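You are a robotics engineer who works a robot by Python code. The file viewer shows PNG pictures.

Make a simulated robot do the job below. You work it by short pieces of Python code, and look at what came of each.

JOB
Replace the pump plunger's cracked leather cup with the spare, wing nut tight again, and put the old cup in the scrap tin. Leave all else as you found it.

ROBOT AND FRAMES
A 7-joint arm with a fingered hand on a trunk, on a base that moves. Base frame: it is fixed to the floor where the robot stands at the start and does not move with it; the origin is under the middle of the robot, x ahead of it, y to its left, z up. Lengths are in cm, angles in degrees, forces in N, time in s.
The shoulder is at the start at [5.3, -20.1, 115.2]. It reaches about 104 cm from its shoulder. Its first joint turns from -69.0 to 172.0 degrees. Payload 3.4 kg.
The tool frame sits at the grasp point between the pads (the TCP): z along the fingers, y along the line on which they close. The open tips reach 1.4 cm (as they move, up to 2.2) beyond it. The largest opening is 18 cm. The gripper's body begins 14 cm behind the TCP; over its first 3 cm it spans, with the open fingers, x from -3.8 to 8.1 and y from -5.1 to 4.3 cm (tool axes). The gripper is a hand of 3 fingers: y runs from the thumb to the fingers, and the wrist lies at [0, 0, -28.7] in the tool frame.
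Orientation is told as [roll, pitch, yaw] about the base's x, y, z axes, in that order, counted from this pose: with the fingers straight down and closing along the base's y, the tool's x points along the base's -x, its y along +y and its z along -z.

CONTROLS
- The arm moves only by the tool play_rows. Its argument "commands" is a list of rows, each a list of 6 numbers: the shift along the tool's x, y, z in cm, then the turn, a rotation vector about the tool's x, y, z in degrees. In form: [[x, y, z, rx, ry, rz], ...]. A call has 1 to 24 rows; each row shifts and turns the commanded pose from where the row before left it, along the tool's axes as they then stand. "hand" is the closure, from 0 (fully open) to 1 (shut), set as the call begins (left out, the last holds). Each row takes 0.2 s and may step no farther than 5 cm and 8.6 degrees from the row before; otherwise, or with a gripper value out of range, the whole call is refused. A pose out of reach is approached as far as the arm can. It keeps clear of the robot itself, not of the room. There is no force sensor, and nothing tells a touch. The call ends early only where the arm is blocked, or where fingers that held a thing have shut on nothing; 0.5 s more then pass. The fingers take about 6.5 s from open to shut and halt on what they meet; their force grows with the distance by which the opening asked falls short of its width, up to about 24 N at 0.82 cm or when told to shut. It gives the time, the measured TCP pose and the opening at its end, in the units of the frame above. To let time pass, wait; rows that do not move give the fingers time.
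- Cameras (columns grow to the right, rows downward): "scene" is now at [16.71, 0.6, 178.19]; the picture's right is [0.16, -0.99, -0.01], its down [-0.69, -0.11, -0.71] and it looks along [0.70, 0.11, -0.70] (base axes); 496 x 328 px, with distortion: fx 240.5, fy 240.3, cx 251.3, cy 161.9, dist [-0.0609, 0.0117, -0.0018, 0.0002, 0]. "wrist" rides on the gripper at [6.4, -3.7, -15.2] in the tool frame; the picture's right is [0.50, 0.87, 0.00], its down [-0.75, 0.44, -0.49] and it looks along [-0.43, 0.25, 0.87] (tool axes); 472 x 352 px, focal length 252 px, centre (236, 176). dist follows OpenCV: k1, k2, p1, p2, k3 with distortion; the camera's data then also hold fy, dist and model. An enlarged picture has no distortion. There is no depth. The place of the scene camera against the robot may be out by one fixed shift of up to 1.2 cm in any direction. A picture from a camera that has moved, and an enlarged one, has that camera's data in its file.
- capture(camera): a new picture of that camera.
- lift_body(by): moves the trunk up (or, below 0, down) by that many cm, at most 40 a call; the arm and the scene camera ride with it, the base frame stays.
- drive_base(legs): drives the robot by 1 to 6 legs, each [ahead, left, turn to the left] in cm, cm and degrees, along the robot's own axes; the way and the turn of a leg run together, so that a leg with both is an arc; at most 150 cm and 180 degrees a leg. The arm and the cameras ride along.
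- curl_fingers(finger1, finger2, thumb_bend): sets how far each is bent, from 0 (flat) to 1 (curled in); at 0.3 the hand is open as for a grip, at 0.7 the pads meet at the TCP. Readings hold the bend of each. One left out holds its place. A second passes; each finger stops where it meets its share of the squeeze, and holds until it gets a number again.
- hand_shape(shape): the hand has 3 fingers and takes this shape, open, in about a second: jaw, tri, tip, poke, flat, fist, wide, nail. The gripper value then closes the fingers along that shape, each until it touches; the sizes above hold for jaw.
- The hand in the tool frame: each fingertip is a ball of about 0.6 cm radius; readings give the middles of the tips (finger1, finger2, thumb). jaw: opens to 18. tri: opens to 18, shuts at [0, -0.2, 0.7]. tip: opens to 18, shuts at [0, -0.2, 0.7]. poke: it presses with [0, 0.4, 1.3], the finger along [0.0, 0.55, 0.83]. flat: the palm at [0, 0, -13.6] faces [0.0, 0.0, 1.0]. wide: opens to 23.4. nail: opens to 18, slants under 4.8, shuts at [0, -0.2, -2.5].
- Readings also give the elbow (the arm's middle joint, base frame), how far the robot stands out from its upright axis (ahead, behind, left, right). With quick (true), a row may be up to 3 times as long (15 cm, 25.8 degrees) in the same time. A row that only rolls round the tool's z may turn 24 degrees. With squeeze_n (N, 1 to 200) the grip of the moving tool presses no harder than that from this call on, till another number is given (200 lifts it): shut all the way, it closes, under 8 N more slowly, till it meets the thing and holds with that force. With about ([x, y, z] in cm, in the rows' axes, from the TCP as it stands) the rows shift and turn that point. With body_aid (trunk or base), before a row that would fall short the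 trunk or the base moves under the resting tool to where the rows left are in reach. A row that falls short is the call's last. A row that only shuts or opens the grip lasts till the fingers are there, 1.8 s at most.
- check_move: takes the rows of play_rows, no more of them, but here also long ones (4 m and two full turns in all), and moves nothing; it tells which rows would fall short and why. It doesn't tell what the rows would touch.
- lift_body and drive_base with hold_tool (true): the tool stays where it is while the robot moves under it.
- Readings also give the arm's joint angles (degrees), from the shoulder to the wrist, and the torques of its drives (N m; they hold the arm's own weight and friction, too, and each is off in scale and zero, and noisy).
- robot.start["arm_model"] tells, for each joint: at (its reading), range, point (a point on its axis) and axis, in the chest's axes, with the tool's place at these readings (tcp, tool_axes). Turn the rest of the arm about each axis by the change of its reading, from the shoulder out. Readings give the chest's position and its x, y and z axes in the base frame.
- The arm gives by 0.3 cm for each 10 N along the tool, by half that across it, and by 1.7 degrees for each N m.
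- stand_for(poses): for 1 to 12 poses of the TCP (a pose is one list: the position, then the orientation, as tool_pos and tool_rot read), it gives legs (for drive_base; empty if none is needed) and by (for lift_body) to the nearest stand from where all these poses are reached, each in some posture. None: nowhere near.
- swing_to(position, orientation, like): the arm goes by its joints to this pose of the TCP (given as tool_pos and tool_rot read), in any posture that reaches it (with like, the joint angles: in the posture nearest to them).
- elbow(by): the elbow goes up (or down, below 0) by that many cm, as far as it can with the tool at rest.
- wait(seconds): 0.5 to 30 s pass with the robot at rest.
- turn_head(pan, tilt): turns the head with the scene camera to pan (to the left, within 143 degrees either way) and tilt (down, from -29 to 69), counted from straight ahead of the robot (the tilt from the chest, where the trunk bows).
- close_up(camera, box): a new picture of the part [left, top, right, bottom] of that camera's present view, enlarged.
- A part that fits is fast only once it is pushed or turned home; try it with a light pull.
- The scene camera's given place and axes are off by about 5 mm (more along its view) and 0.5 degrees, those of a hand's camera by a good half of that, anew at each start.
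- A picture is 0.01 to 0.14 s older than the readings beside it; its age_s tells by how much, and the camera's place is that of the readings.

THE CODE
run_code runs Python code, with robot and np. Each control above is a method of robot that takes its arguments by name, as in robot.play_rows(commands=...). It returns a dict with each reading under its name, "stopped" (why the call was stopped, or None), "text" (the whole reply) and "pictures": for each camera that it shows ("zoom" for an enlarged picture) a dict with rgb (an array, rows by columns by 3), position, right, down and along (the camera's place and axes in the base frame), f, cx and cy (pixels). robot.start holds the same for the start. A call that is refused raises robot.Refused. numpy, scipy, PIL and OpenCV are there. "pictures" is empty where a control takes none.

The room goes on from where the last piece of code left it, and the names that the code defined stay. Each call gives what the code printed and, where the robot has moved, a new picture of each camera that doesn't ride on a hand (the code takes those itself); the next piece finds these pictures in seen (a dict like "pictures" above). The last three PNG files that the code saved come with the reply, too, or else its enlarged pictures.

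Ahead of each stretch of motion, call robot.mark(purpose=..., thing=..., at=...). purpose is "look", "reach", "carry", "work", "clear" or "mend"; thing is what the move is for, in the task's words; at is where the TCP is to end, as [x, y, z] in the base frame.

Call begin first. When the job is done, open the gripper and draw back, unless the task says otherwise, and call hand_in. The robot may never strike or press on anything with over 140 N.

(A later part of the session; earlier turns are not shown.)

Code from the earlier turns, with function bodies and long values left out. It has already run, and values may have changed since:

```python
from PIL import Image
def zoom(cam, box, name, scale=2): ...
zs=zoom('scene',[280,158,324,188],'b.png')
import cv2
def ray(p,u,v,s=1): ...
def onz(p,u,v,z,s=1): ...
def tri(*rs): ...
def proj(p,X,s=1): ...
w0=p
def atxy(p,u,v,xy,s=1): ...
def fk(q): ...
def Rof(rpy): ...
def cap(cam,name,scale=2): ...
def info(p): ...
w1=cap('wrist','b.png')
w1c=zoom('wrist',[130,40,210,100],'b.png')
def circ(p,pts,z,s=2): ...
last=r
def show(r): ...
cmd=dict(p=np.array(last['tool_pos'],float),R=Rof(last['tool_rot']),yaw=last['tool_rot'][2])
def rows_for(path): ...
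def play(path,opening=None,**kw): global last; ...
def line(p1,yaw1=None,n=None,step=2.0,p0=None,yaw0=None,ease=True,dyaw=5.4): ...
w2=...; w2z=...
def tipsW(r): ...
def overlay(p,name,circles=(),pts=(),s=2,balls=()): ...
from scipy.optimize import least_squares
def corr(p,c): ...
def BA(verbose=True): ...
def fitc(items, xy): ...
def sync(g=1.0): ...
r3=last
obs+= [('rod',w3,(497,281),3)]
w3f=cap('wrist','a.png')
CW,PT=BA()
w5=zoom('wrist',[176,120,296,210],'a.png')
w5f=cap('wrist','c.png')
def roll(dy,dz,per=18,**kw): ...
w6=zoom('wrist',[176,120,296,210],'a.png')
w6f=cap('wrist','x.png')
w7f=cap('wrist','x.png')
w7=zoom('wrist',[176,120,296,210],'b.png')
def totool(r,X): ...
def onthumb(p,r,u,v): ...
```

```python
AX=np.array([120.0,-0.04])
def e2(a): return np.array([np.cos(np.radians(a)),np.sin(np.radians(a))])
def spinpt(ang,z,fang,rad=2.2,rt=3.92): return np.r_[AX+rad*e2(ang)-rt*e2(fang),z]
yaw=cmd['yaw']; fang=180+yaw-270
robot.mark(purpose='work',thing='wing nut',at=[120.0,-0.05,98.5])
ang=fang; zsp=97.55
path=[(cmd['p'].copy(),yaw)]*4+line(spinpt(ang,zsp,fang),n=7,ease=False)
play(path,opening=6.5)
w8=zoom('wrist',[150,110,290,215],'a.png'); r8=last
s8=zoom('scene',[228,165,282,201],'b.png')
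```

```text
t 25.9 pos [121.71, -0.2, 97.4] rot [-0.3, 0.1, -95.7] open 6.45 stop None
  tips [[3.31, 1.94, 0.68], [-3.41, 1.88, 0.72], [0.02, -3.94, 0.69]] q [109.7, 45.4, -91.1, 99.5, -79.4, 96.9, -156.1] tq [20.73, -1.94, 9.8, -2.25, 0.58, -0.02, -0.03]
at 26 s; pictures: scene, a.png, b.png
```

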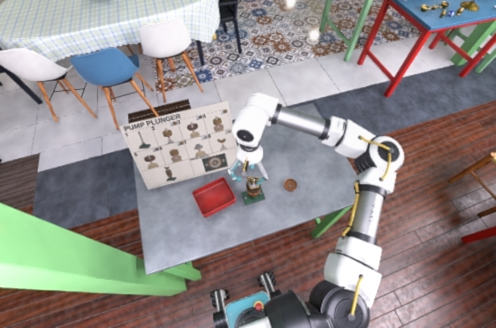

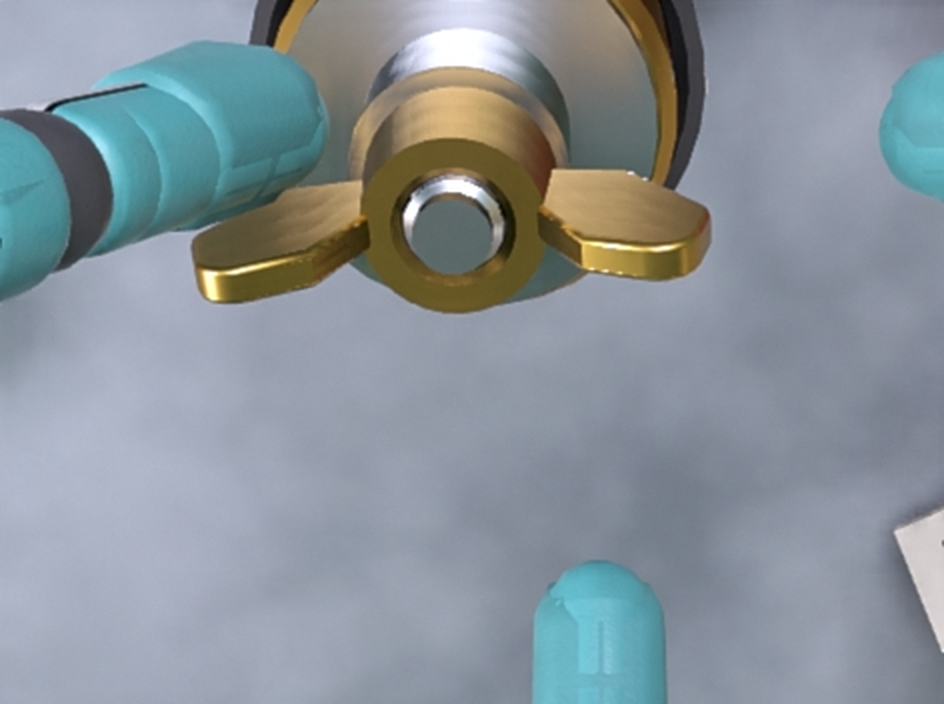

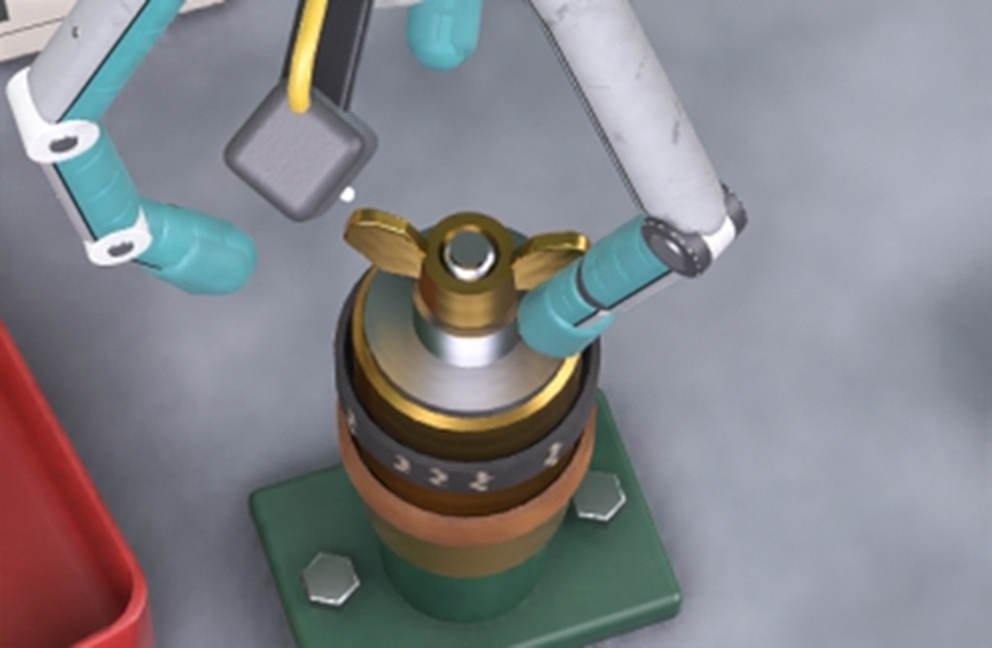

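```python
def spin(deg,dz,per=20,rad=2.15):
    global ang,zsp
    n=int(np.ceil(abs(deg)/per))
    path=[(spinpt(ang+deg*i/n,zsp+dz*i/n,fang,rad),cmd['yaw']) for i in range(1,n+1)]
    ang+=deg;zsp+=dz
    return play(path)
spin(360,0.3,per=18)
w9=zoom('wrist',[150,110,290,215],'a.png'); r9=last
s9=zoom('scene',[228,165,282,201],'b.png')
```

```text
t 30.4 pos [121.68, -0.16, 97.53] rot [-0.3, 0.1, -95.8] open 6.62 stop None
  tips [[3.31, 1.94, 0.68], [-3.41, 1.88, 0.72], [-0.01, -4.05, 0.76]] q [109.5, 45.4, -90.6, 99.4, -79.5, 97.2, -155.9] tq [20.52, 0.08, 8.68, -2.2, 0.13, 0.42, -0.03]
at 30 s; pictures: scene, a.png, b.png
```

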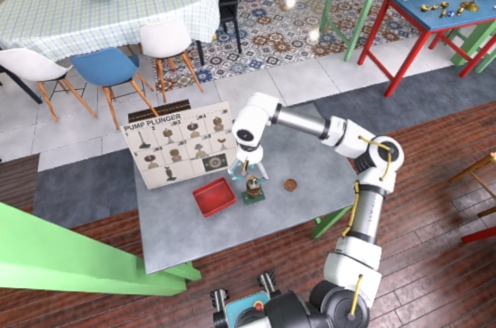

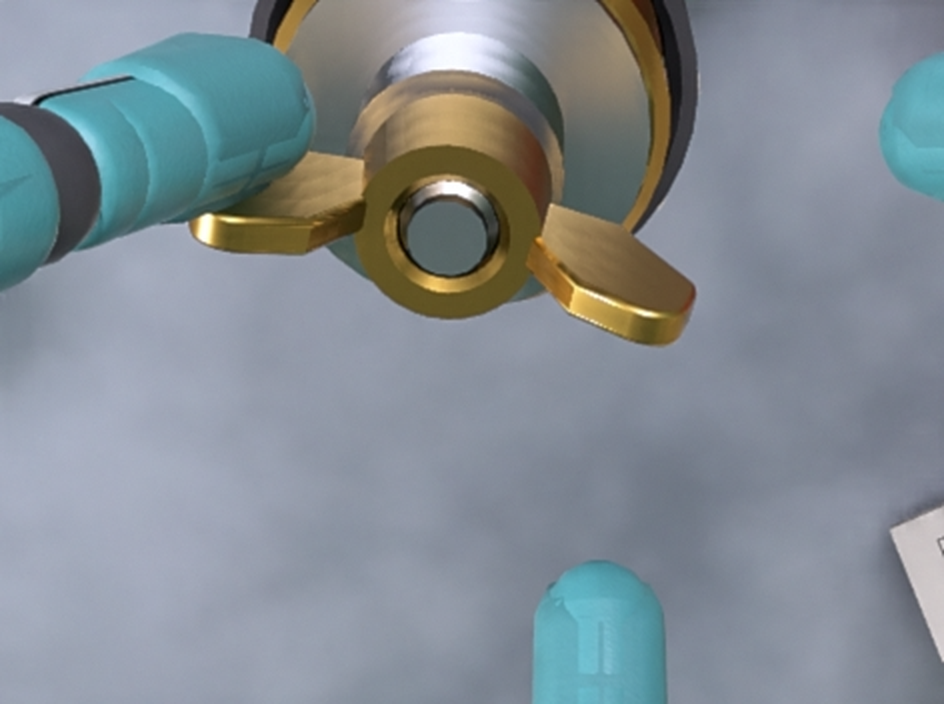

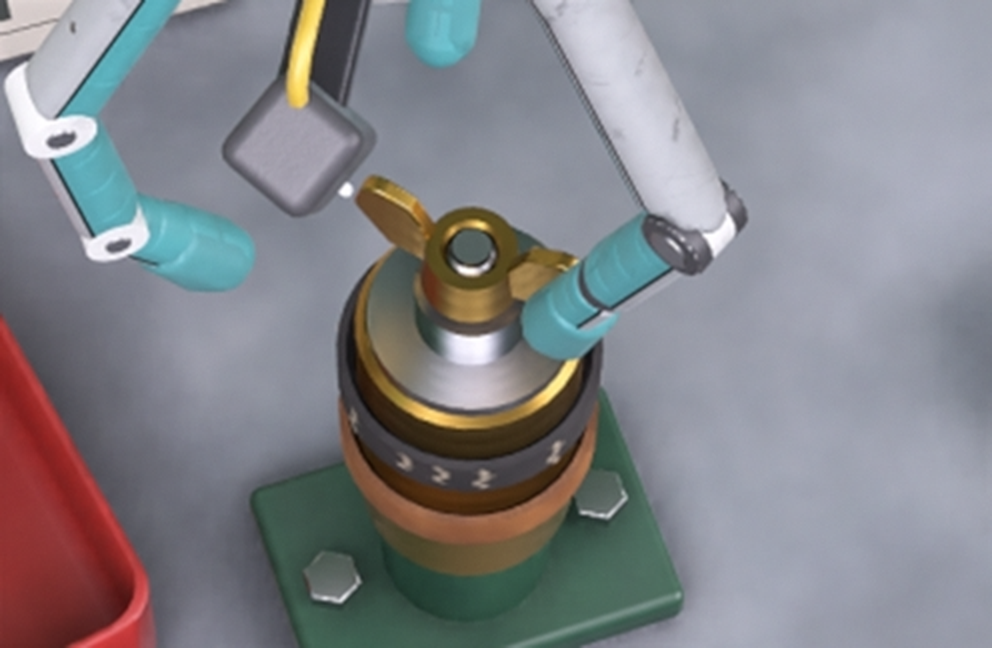

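```python
def spin(deg,dz,per=20,rad=1.95,rt=4.08):
    global ang,zsp
    n=int(np.ceil(abs(deg)/per))
    path=[(spinpt(ang+deg*i/n,zsp+dz*i/n,fang,rad,rt),cmd['yaw']) for i in range(1,n+1)]
    ang+=deg;zsp+=dz
    return play(path)
zsp+=0.1
spin(360,0.15)
w10=zoom('wrist',[150,110,290,215],'a.png'); r10=last
s10=zoom('scene',[228,165,282,201],'b.png')
```

```text
t 34.7 pos [122.09, -0.15, 97.86] rot [-0.3, 0.1, -95.8] open 6.67 stop None
  tips [[3.31, 1.94, 0.68], [-3.41, 1.88, 0.72], [-0.04, -4.06, 0.79]] q [109.2, 44.8, -90.3, 98.5, -79.6, 97.5, -156.2] tq [21.59, -0.86, 8.01, -2.52, -0.05, 0.3, -0.15]
at 35 s; pictures: scene, a.png, b.png
```

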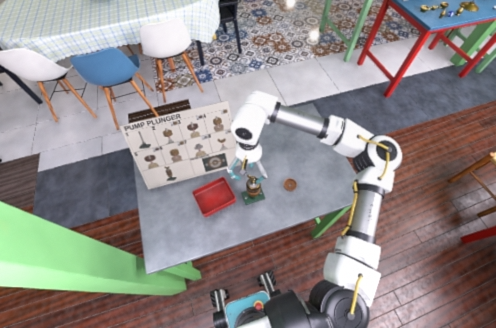

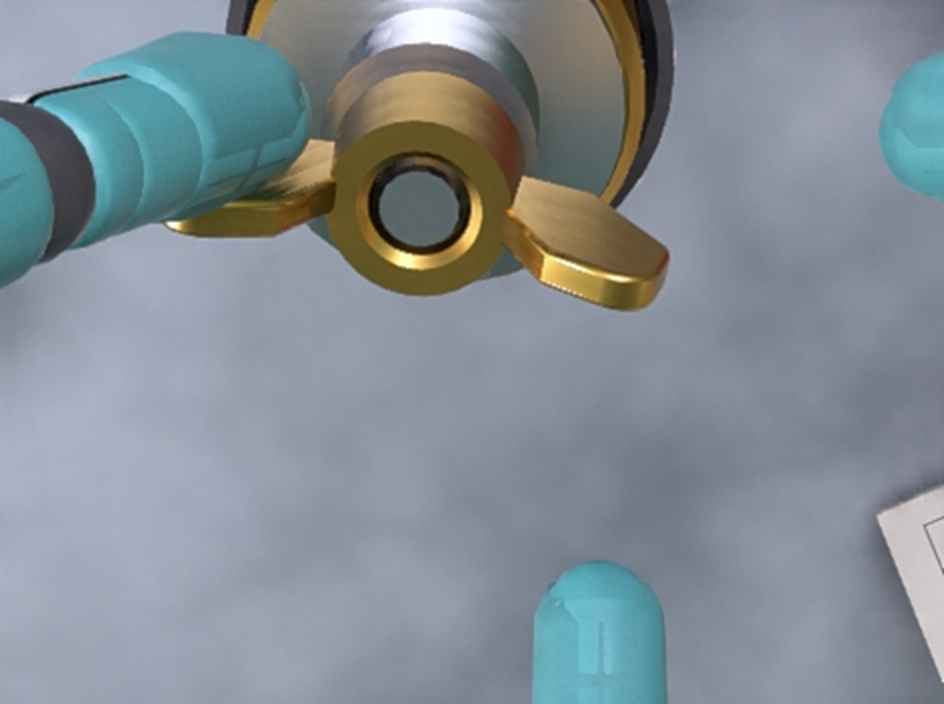

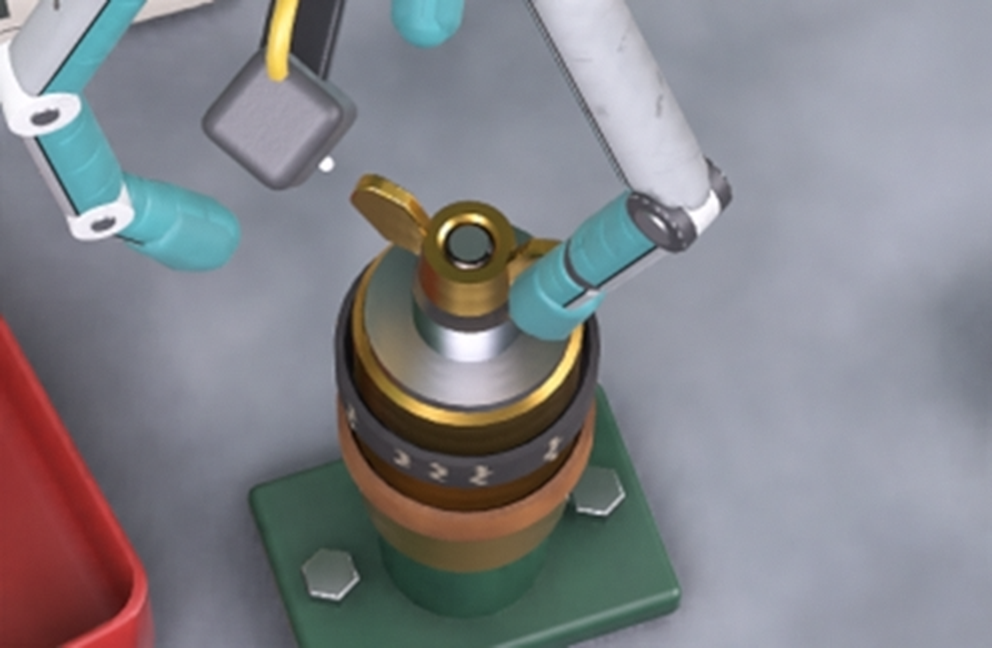

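```python
spin(720,0.3)
w11=zoom('wrist',[150,110,290,215],'a.png'); r11=last
s11=zoom('scene',[228,165,282,201],'b.png')
```

```text
t 43.3 pos [122.32, -0.27, 98.23] rot [-0.2, 0.2, -95.6] open 6.51 stop None
  tips [[3.31, 1.94, 0.68], [-3.41, 1.88, 0.72], [0.04, -3.71, 0.74]] q [109.5, 44.7, -89.9, 98.3, -79.4, 98.0, -156.3] tq [20.62, -1.28, 9.04, -1.83, 0.37, -0.1, -0.05]
at 43 s; pictures: scene, a.png, b.png
```

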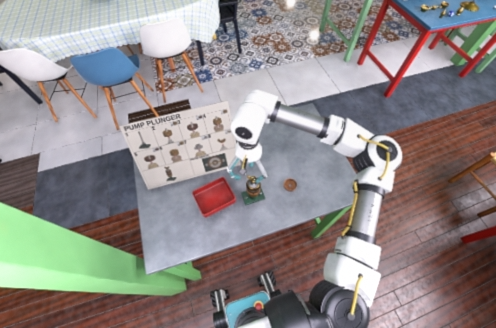

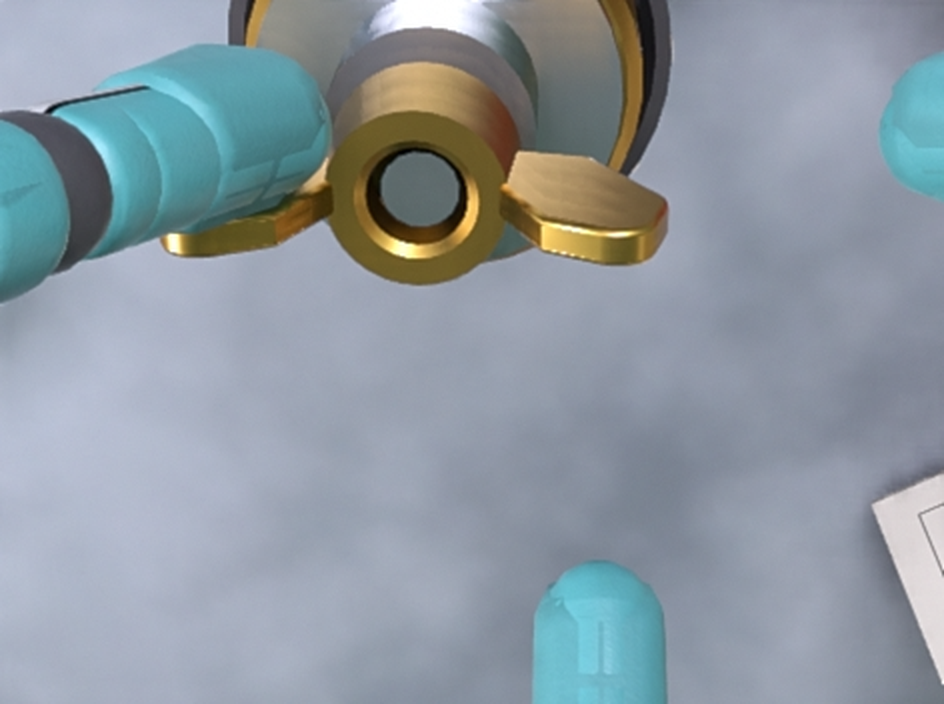

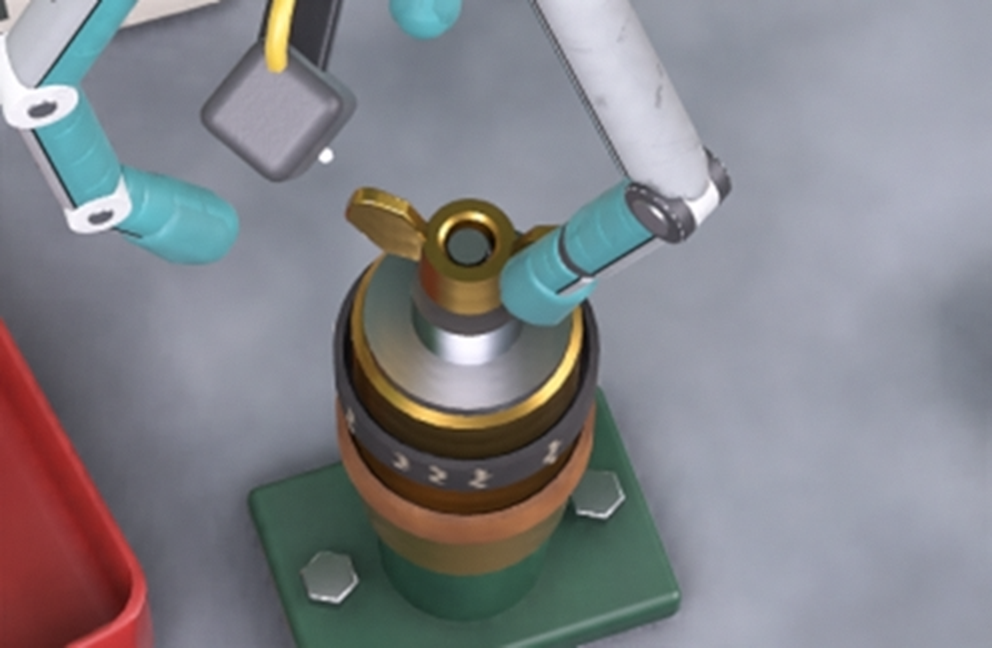

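```python
robot.mark(purpose='reach',thing='wing nut',at=[120.0,-0.04,97.3])
play(line([*AX,97.4],n=4))
play([(cmd['p'].copy(),cmd['yaw'])]*2,opening=0,squeeze_n=10)
w12=zoom('wrist',[176,120,296,210],'a.png'); r12=last
```

```text
t 44.5 pos [120.13, -0.14, 97.21] rot [-0.2, 0.2, -95.6] open 6.51 stop None
  tips [[3.31, 1.94, 0.68], [-3.41, 1.88, 0.72], [0.04, -3.71, 0.74]] q [108.8, 47.6, -89.8, 102.6, -79.9, 97.4, -155.1] tq [19.52, -0.72, 9.66, -1.45, 0.63, 0.01, 0.02]
t 47.8 pos [120.1, -0.1, 97.2] rot [-0.3, 0.1, -95.7] open 1.57 stop None
  tips [[1.24, 0.72, 0.72], [-1.15, 0.84, 0.73], [-0.02, -1.3, 0.68]] q [108.8, 47.6, -89.9, 102.6, -79.8, 97.4, -155.1] tq [19.85, -1.53, 9.56, -2.36, 0.37, -0.24, 0.02]
at 48 s; pictures: scene, a.png
```

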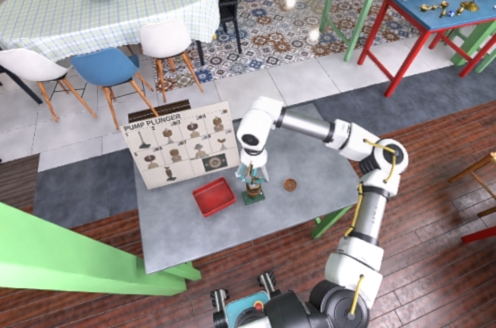

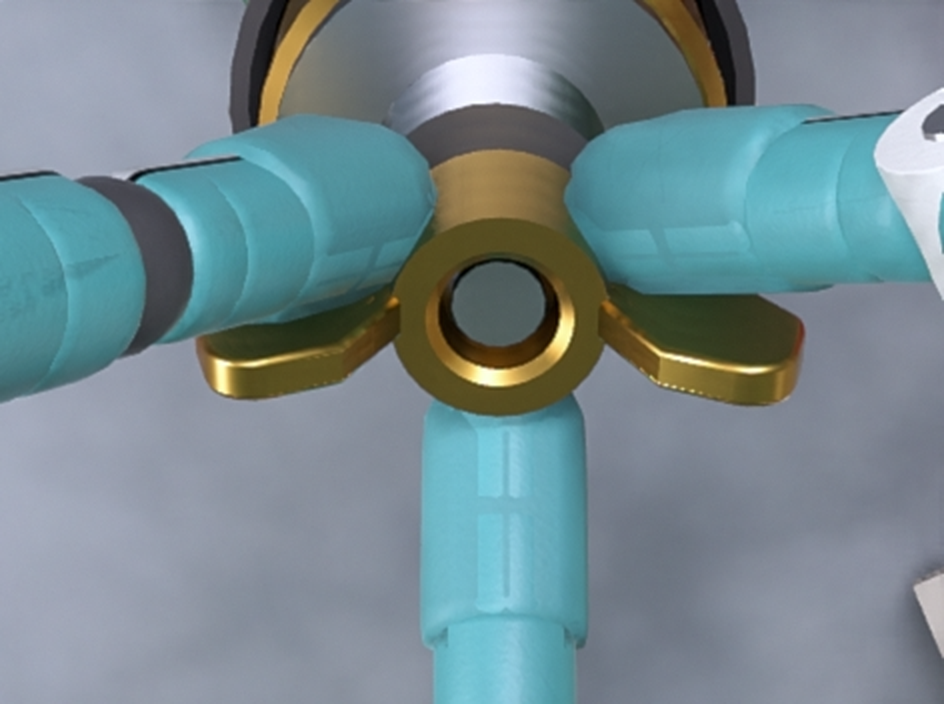

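```python
robot.mark(purpose='carry',thing='wing nut',at=[120.0,-0.04,99.5])
play(line([*AX,98.0],n=3,ease=False))
w13=zoom('wrist',[176,120,296,210],'a.png'); r13=last
```

```text
t 48.8 pos [120.11, 0.05, 97.79] rot [-0.4, 0.2, -95.6] open 1.57 stop None
  tips [[1.13, 0.75, 0.75], [-1.11, 0.81, 0.73], [-0.02, -1.3, 0.68]] q [109.1, 47.5, -89.6, 102.3, -79.5, 97.9, -155.1] tq [21.73, -1.97, 9.9, -3.71, 0.44, -0.04, -0.09]
at 49 s; pictures: scene, a.png
```

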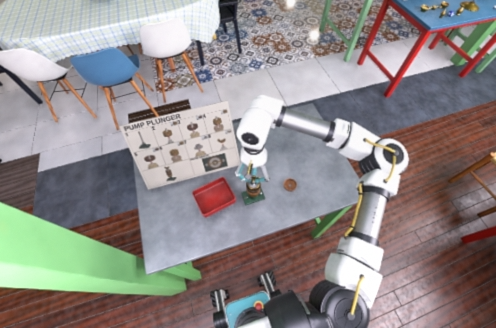

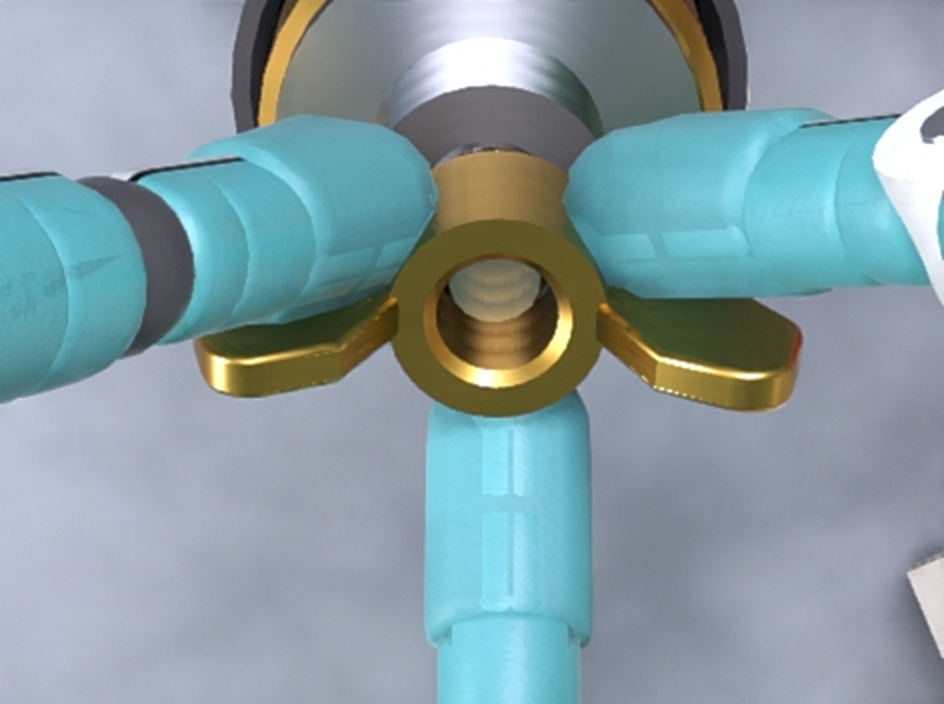

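```python
def crop(p,uv,h=30,k=6):
    im=Image.fromarray(p['rgb']).resize((944,704),Image.LANCZOS)
    return np.array(im.crop((uv[0]-h,uv[1]-h,uv[0]+h,uv[1]+h)).resize((2*h*k,2*h*k),Image.BICUBIC))
# photometric plane fit: warp the table's texture from pairs of views
def ortho(p,z,x0,x1,y0,y1,res=0.1):
    xs=np.arange(x0,x1,res);ys=np.arange(y0,y1,res);X,Y=np.meshgrid(xs,ys)
    uv=proj(corr(p,CW),np.c_[X.ravel(),Y.ravel(),np.full(X.size,z)]).astype(np.float32)
    return cv2.remap(p['rgb'],uv[:,0].reshape(X.shape),uv[:,1].reshape(X.shape),cv2.INTER_CUBIC)
ims=[ortho(p,80,100,140,-22,12,0.1) for p in (w1,w2,w3f,w5f,w6f,w7f)]
Image.fromarray(np.vstack([np.hstack(ims[:3]),np.hstack(ims[3:])])).save('a.png')
Image.fromarray(w6f['rgb']).resize((944,704),Image.LANCZOS).save('b.png')
```

```text
at 49 s; pictures: a.png, b.png
```

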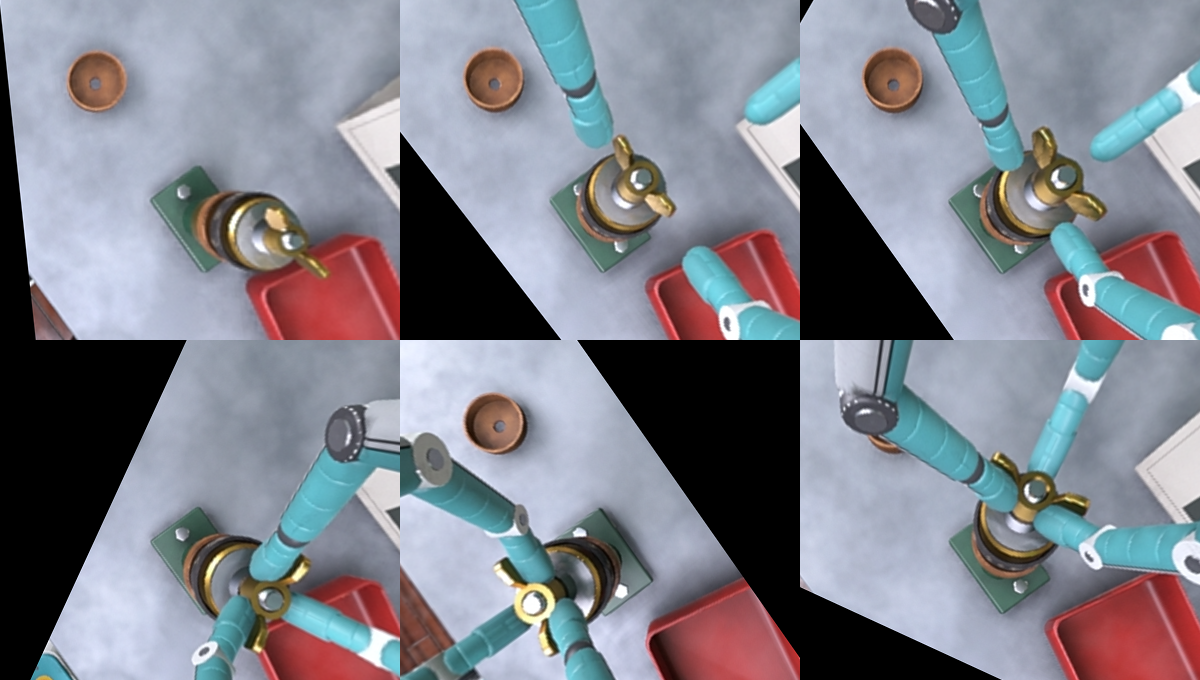

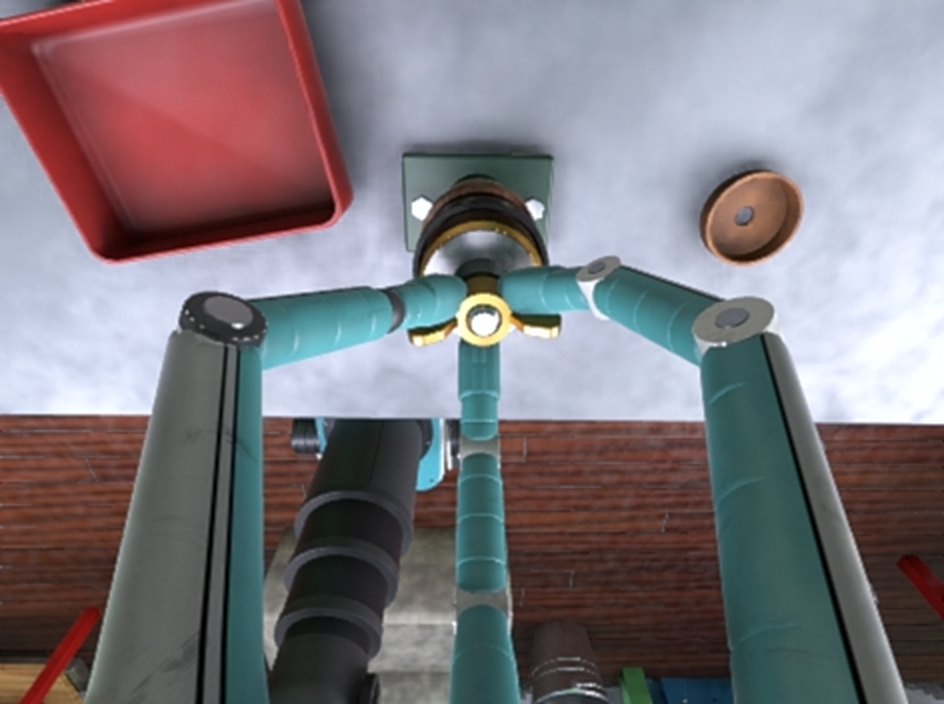

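```python
obs+=[('spare',w6f,(743,215),6),('spare',w3f,(198,191),3),('bolt',w5f,(447,155),5),('bolt',w6f,(535,209),6),('boltL',w6f,(421,207),6),('boltL',w7f,(527,182),7),('boltL',w2z,(602,211),2),('boltL',w3f,(529,208),3),
('rod',w5,(519,327),5),('rod',w6,(519,329),6),('rod',w7,(518,323),7),('card',w1,(440,396),1),('card',w2,(475,379),2),('card',w7f,(588,391),7)]
CW,PT=BA(); rod=PT['rod']
for z in (81,81.3,81.6):
    print(z,circ(corr(w1c,CW),[(226,320),(430,98),(688,380),(495,594),(300,498),(600,180),(280,165)],z))
print('nut in hand', [ (z,circ(corr(w13,CW),[(392,315),(603,320),(498,220),(497,416)],z)) for z in (97.6,97.8,98.0)])
NUT=np.array([118.9,-15.2]);WSH=np.array([114.2,-22.2]);SPC=np.array([104.6,-21.6])
for t in (NUT,WSH,SPC,[131,11]):
    print(robot.check_move(commands=rows_for([([*AX,100],cmd['yaw']),([*t,98],cmd['yaw']),([*t,81],cmd['yaw'])]))['text'])
```

```text
cal [-0.358 -0.081 -0.164  0.012  0.346 -0.006] [0.041 0.066 0.107 0.155 0.118 0.175] cost 18.127829090794627
bolt [118.051  -2.706  81.239] [0.051 0.049 0.255]
boltL [122.084   2.733  81.008] [0.069 0.053 0.369]
card [133.767  -9.307  79.739] [0.399 0.28  0.718]
p1 [115.197  -1.845  80.42 ] [0.063 0.055 0.278]
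p2 [120.449   5.242  80.256] [0.079 0.066 0.337]
rod [120.039   0.033  96.861] [0.021 0.02  0.091]
spare [109.57  -13.436  79.886] [0.09  0.103 0.256]
81 (array([109.684, -13.525]), np.float64(5.768), 0.028)
81.3 (array([109.657, -13.449]), np.float64(5.725), 0.028)
81.6 (array([109.63 , -13.373]), np.float64(5.682), 0.028)
nut in hand [(97.6, (array([119.931,  -0.19 ]), np.float64(1.878), 0.013)), (97.8, (array([119.888,  -0.103]), np.float64(1.854), 0.013)), (98.0, (array([119.845,  -0.017]), np.float64(1.83), 0.013))]
would fall short: row 2, 3 (row 2: joint 7 at its end (1 is at the shoulder); short by 4.4 cm and 0.0 degrees; another posture of the arm reaches the last pose; with body_aid the robot looks for a place from which the rows are in reach)
fingertips at the last pose, as now bent (base frame): [[119.8, -14.1, 80.1], [119.7, -16.3, 80.1], [117.7, -15.0, 80.1]]
would fall short: row 2, 3 (row 2: joint 7 at its end (1 is at the shoulder); short by 11.4 cm and 0.0 degrees; another posture of the arm reaches the last pose; with body_aid the robot looks for a place from which the rows are in reach)
fingertips at the last pose, as now bent (base frame): [[115.1, -21.1, 80.1], [115.0, -23.3, 80.1], [113.0, -22.0, 80.1]]
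would fall short: row 2, 3 (row 2: joint 7 at its end (1 is at the shoulder); short by 13.0 cm and 0.0 degrees; another posture of the arm reaches the last pose; with body_aid the robot looks for a place from which the rows are in reach)
fingertips at the last pose, as now bent (base frame): [[105.5, -20.6, 80.1], [105.4, -22.8, 80.1], [103.4, -21.4, 80.1]]
every row is in reach
fingertips at the last pose, as now bent (base frame): [[131.9, 12.1, 80.2], [131.8, 9.9, 80.2], [129.8, 11.2, 80.2]]
at 49 s; pictures: scene
```

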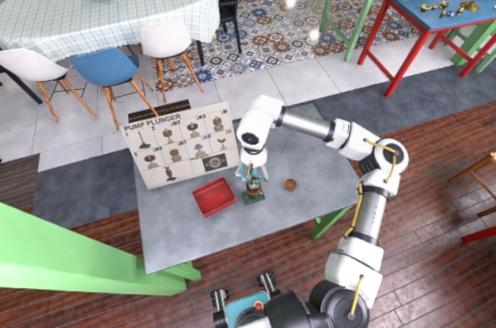

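```python
def curve(wps,yaw1=None,speed=2.6,rnd=4.0,n=None,ys=(0.08,0.85)):
    P=[cmd['p'].copy()]+[np.array(w,float) for w in wps]; pts=[P[0]]
    for i in range(1,len(P)-1):
        a,b,c=P[i-1:i+2]; la=np.linalg.norm(b-a); lc=np.linalg.norm(c-b)
        ri=rnd[i-1] if hasattr(rnd,'__len__') else rnd
        A=b+(a-b)/la*min(ri,la*0.5); C=b+(c-b)/lc*min(ri,lc*0.5)
        for t in np.linspace(0,1,20): pts.append((1-t)**2*A+2*t*(1-t)*b+t*t*C)
    pts.append(P[-1]); pts=np.array(pts); L=np.r_[0,np.cumsum(np.linalg.norm(np.diff(pts,axis=0),axis=1))]
    y0=cmd['yaw']; yaw1=y0 if yaw1 is None else yaw1
    if n is None: n=int(max(6,np.ceil(L[-1]*1.5/speed),np.ceil(abs(yaw1-y0)*1.5/8/(ys[1]-ys[0]))))
    out=[]
    for i in range(1,n+1):
        t=i/n; s=t*t*(3-2*t); ty=np.clip((t-ys[0])/(ys[1]-ys[0]),0,1)
        out.append((np.array([np.interp(s*L[-1],L,pts[:,k]) for k in range(3)]),y0+(yaw1-y0)*ty*ty*(3-2*ty)))
    return out
cmd['p']=cmd['p']+[0.08,0.04,-0.2]; cmd['R']=Rof([-0.25,0.12,-95.7]); cmd['yaw']=264.3
AX=np.array([120.04,0.02])
path=curve([[*AX,100.5],[*NUT,99],[*NUT,82.5]],219.3,rnd=[1.3,6])
print(robot.check_move(commands=rows_for(path))['text'])
robot.mark(purpose='carry',thing='wing nut',at=[*NUT,81.0])
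play(path)
w14=cap('wrist','a.png'); r14=last
s14=zoom('scene',[240,140,330,200],'b.png')
```

```text
every row is in reach
fingertips at the last pose, as now bent (base frame): [[120.3, -15.1, 81.9], [118.6, -16.6, 81.9], [118.1, -14.2, 81.9]]
t 53.0 pos [119.04, -15.16, 82.62] rot [0.0, 0.4, -140.5] open 1.56 stop None
  tips [[1.13, 0.75, 0.75], [-1.11, 0.81, 0.73], [-0.02, -1.3, 0.68]] q [98.2, 55.3, -97.9, 87.5, -88.8, 83.3, -133.7] tq [20.59, -0.83, 9.53, -1.52, 0.48, -0.05, 0.03]
at 53 s; pictures: scene, a.png, b.png
```

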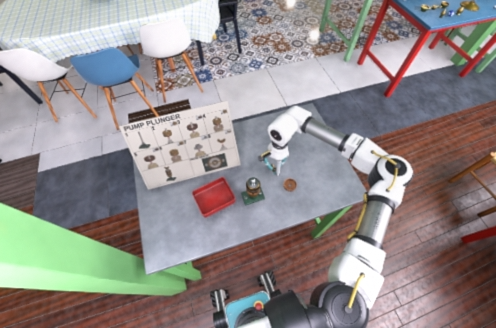

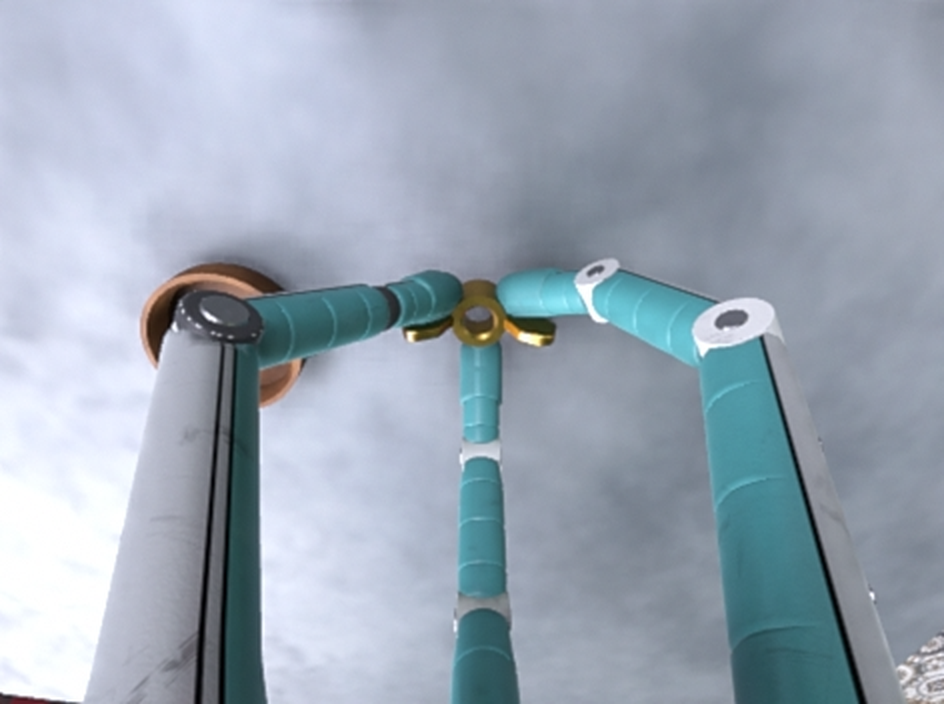

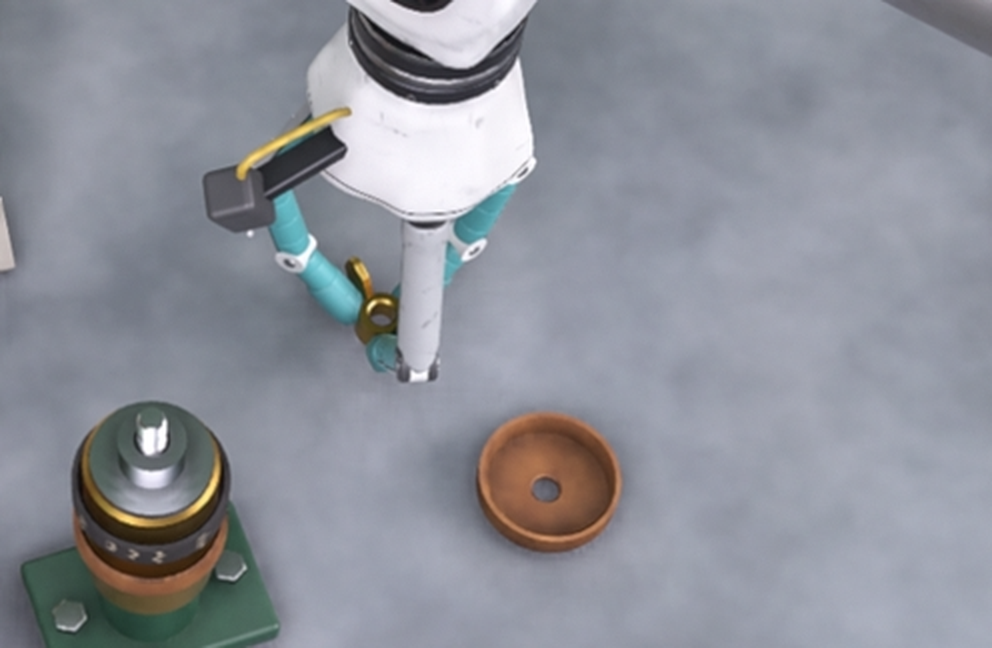

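```python
w14z=zoom('wrist',[55,122,175,212],'a.png')
def fitfree(items,x0):
    def res(x): return [np.linalg.norm(onz(corr(p,CW),u,v,x[2],2)[:2]-x[:2])-x[3]/2 for p,pts in items for u,v in pts]
    s=least_squares(res,x0); return s.x,np.abs(s.fun).max()
f=fitfree([(w14,[(140,325),(215,263),(165,281),(296,376),(270,403),(157,367)]),(w1c,[(226,320),(430,98),(688,380),(495,594),(300,498),(600,180),(280,165)])],[109.6,-13.4,81,5.7]);print(f)
# cup height from the first, slanting scene view
for z in (81.0,):
    c,d,_=circ(zs,[(386,318),(485,241),(613,335),(515,406),(420,375),(570,268)],z); print(c,d,_)
    for zb in (79.4,79.6,79.8):
        print(zb,[round(np.linalg.norm(onz(zs,u,v,zb,2)[:2]-c)*2,2) for u,v in [(505,437),(430,413),(575,416)]], onz(zs,491,355,zb+0.3,2))
w14n=zoom('wrist',[176,120,296,210],'b.png')
```

```text
(array([109.676, -13.297,  81.373,   5.815]), np.float64(0.30876812657249886))
[109.788 -12.668] 5.754 0.013
79.4 [np.float64(4.98), np.float64(4.87), np.float64(5.23)] [109.85  -12.658  79.7  ]
79.6 [np.float64(5.33), np.float64(5.19), np.float64(5.4)] [109.661 -12.631  79.9  ]
79.8 [np.float64(5.69), np.float64(5.52), np.float64(5.58)] [109.472 -12.604  80.1  ]
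at 53 s; pictures: a.png, b.png
```

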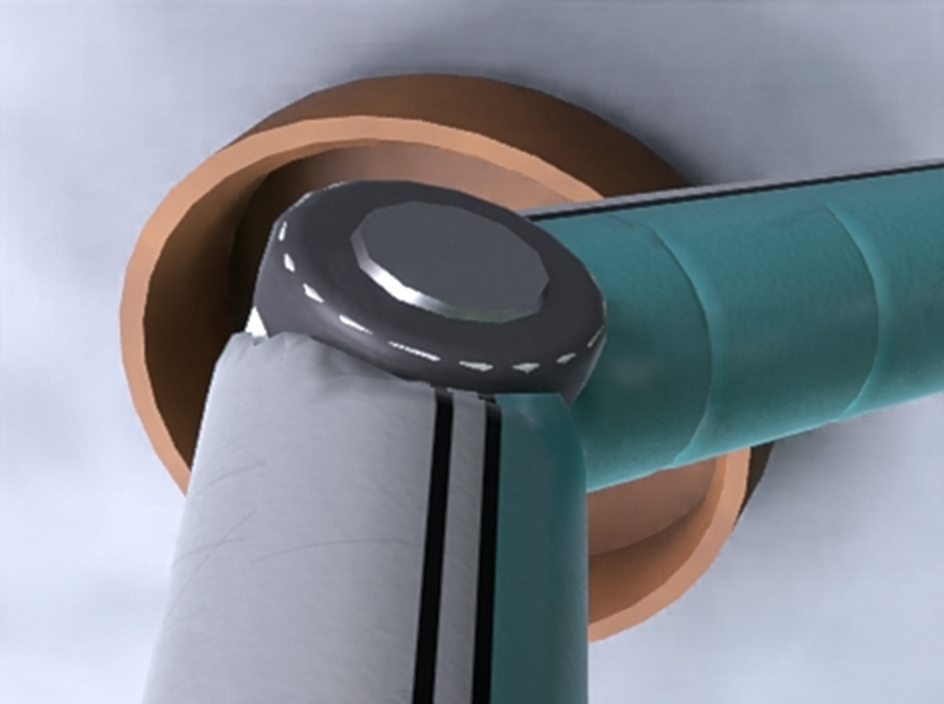

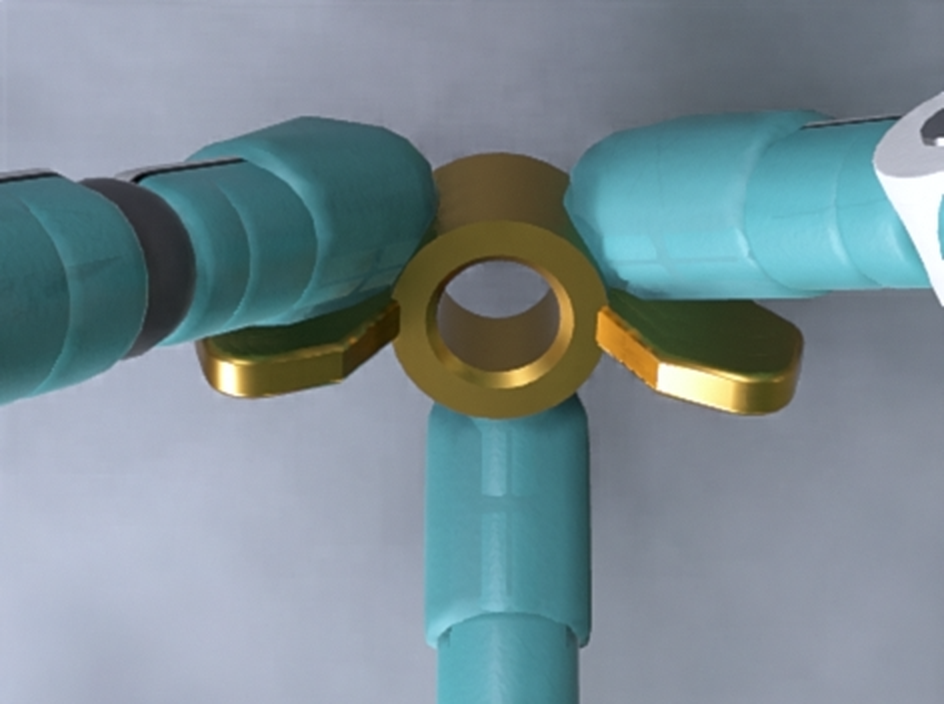

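```python
rim14=[(120,325),(148,225),(235,142),(365,115),(490,138),(590,187),(748,470),(722,555),(660,613),(600,640),(160,455)]
f=fitfree([(w14z,rim14),(w1c,[(226,320),(430,98),(688,380),(495,594),(300,498),(600,180),(280,165)])],[109.6,-13.4,81,5.7]);print(f)
SP=f[0][:2]
for zb in (79.3,79.5,79.7,79.9):
    print(zb,[round(np.linalg.norm(onz(corr(w14z,CW),u,v,zb,2)[:2]-SP)*2,2) for u,v in [(330,86),(425,73),(520,89),(610,126),(680,177),(768,455)]])
for z in (82.3,82.5,82.7):
    c,d,_=circ(corr(w14n,CW),[(392,316),(604,322),(498,221),(497,419)],z)
    print(z,c,d,[ (h,round(np.linalg.norm(onz(corr(w14n,CW),498,152,z-h,2)[:2]-c)*2,2)) for h in (1.4,1.5,1.6,1.7)])
```

```text
(array([109.65 , -13.353,  81.503,   5.745]), np.float64(0.09480474353204782))
79.3 [np.float64(5.62), np.float64(5.15), np.float64(4.79), np.float64(4.62), np.float64(4.59), np.float64(5.65)]
79.5 [np.float64(5.62), np.float64(5.25), np.float64(4.96), np.float64(4.84), np.float64(4.81), np.float64(5.62)]
79.7 [np.float64(5.65), np.float64(5.36), np.float64(5.14), np.float64(5.06), np.float64(5.04), np.float64(5.61)]
79.9 [np.float64(5.68), np.float64(5.48), np.float64(5.32), np.float64(5.27), np.float64(5.26), np.float64(5.6)]
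82.3 [118.997 -15.353] 1.899 [(1.4, np.float64(2.11)), (1.5, np.float64(2.04)), (1.6, np.float64(1.96)), (1.7, np.float64(1.88))]
82.5 [119.027 -15.26 ] 1.875 [(1.4, np.float64(2.07)), (1.5, np.float64(2.0)), (1.6, np.float64(1.92)), (1.7, np.float64(1.84))]
82.7 [119.057 -15.168] 1.85 [(1.4, np.float64(2.03)), (1.5, np.float64(1.95)), (1.6, np.float64(1.88)), (1.7, np.float64(1.8))]
at 53 s; pictures: none, as the robot has not moved
```

```python
play(line([*NUT,81.2],n=5))
w15=zoom('wrist',[176,120,296,210],'a.png'); r15=last
w15z=zoom('wrist',[55,122,175,212],'b.png')
```

```text
t 54.2 pos [118.96, -15.26, 81.25] rot [0.1, 0.4, -140.5] open 1.56 stop None
  tips [[1.13, 0.75, 0.75], [-1.11, 0.81, 0.73], [-0.02, -1.3, 0.68]] q [97.2, 55.3, -98.1, 87.3, -89.4, 82.2, -133.8] tq [19.54, -0.63, 9.08, -1.48, 0.42, -0.23, -0.08]
at 54 s; pictures: scene, a.png, b.png
```

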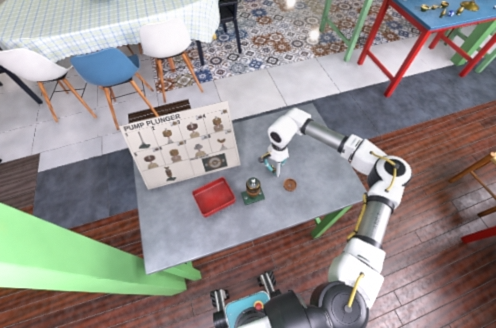

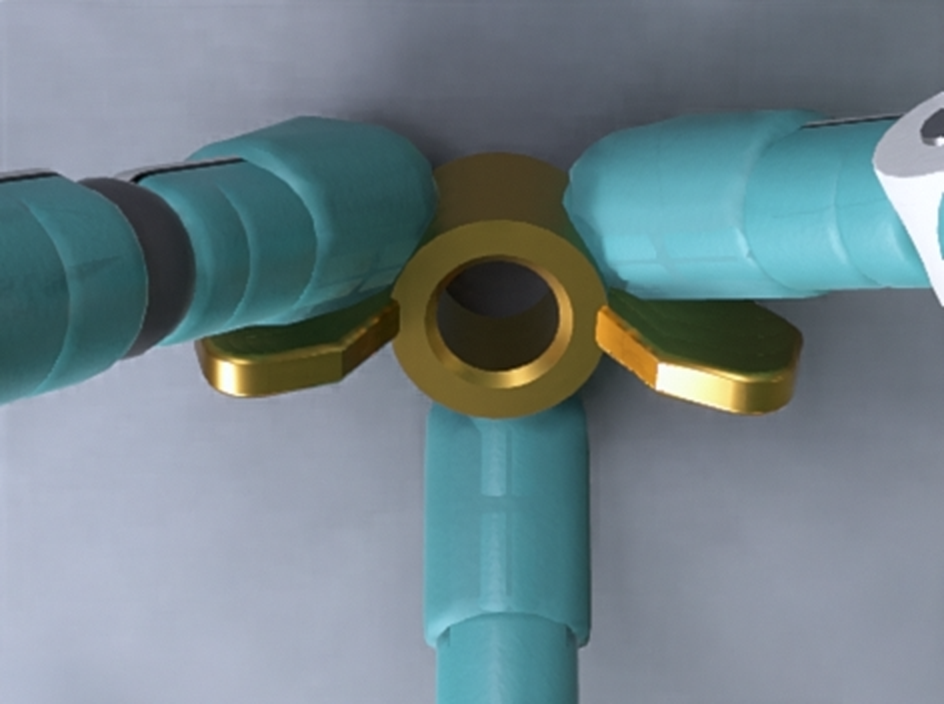

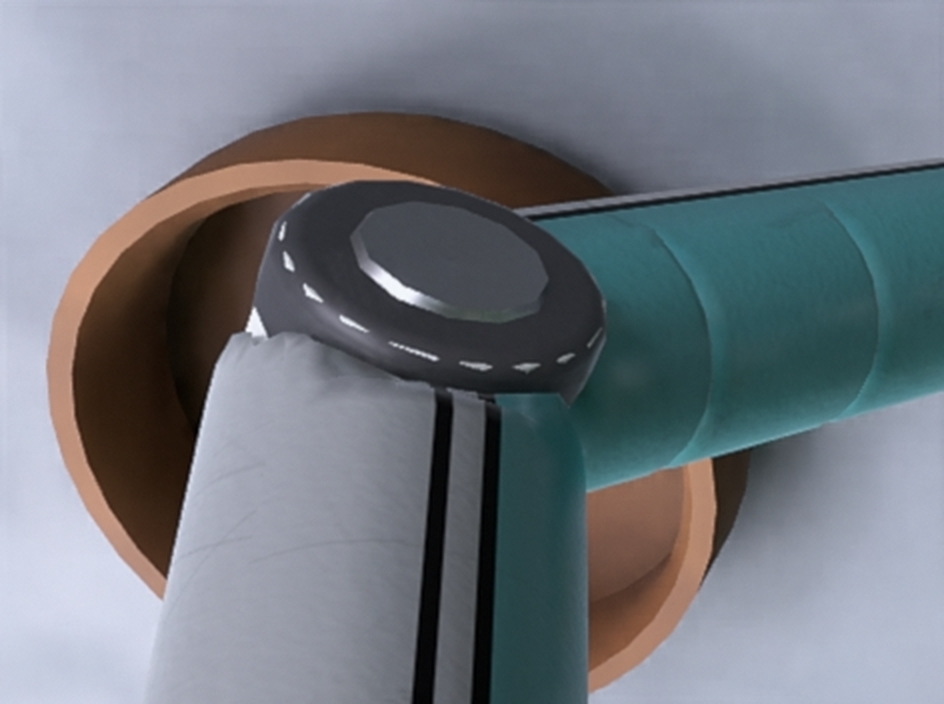

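```python
def hold(n=1): return [(cmd['p'].copy(),cmd['yaw'])]*n
robot.mark(purpose='clear',thing='wing nut',at=[*NUT,86])
play(hold(),opening=4.4)
w16=zoom('wrist',[176,120,296,210],'a.png'); r16=last
nutpose=(cmd['p'].copy(),cmd['yaw'])
robot.mark(purpose='reach',thing='steel washer',at=[*AX,95.2])
play(curve([[*NUT,100],[*AX,101],[*AX,98]],219.3,rnd=[7,1.5],speed=3))
w17=zoom('wrist',[166,90,306,195],'b.png'); r17=last
s17=zoom('scene',[230,150,320,210],'c.png')
```

```text
t 56.5 pos [118.98, -15.15, 81.43] rot [0.1, 0.4, -140.6] open 4.39 stop None
  tips [[2.6, 1.49, 0.78], [-2.65, 1.5, 0.8], [0.06, -2.85, 0.8]] q [97.2, 55.3, -98.0, 87.4, -89.4, 82.2, -133.7] tq [18.41, -0.22, 7.63, -1.25, 0.22, -0.02, -0.13]
t 60.6 pos [120.02, -0.07, 98.02] rot [0.0, 0.4, -140.6] open 4.27 stop None
  tips [[2.43, 1.36, 0.8], [-2.54, 1.44, 0.72], [0.06, -2.85, 0.8]] q [110.9, 47.8, -91.4, 102.8, -78.7, 96.7, -110.2] tq [19.71, -1.88, 7.87, -2.64, 0.46, -0.16, -0.07]
at 61 s; pictures: scene, a.png, b.png, c.png
```

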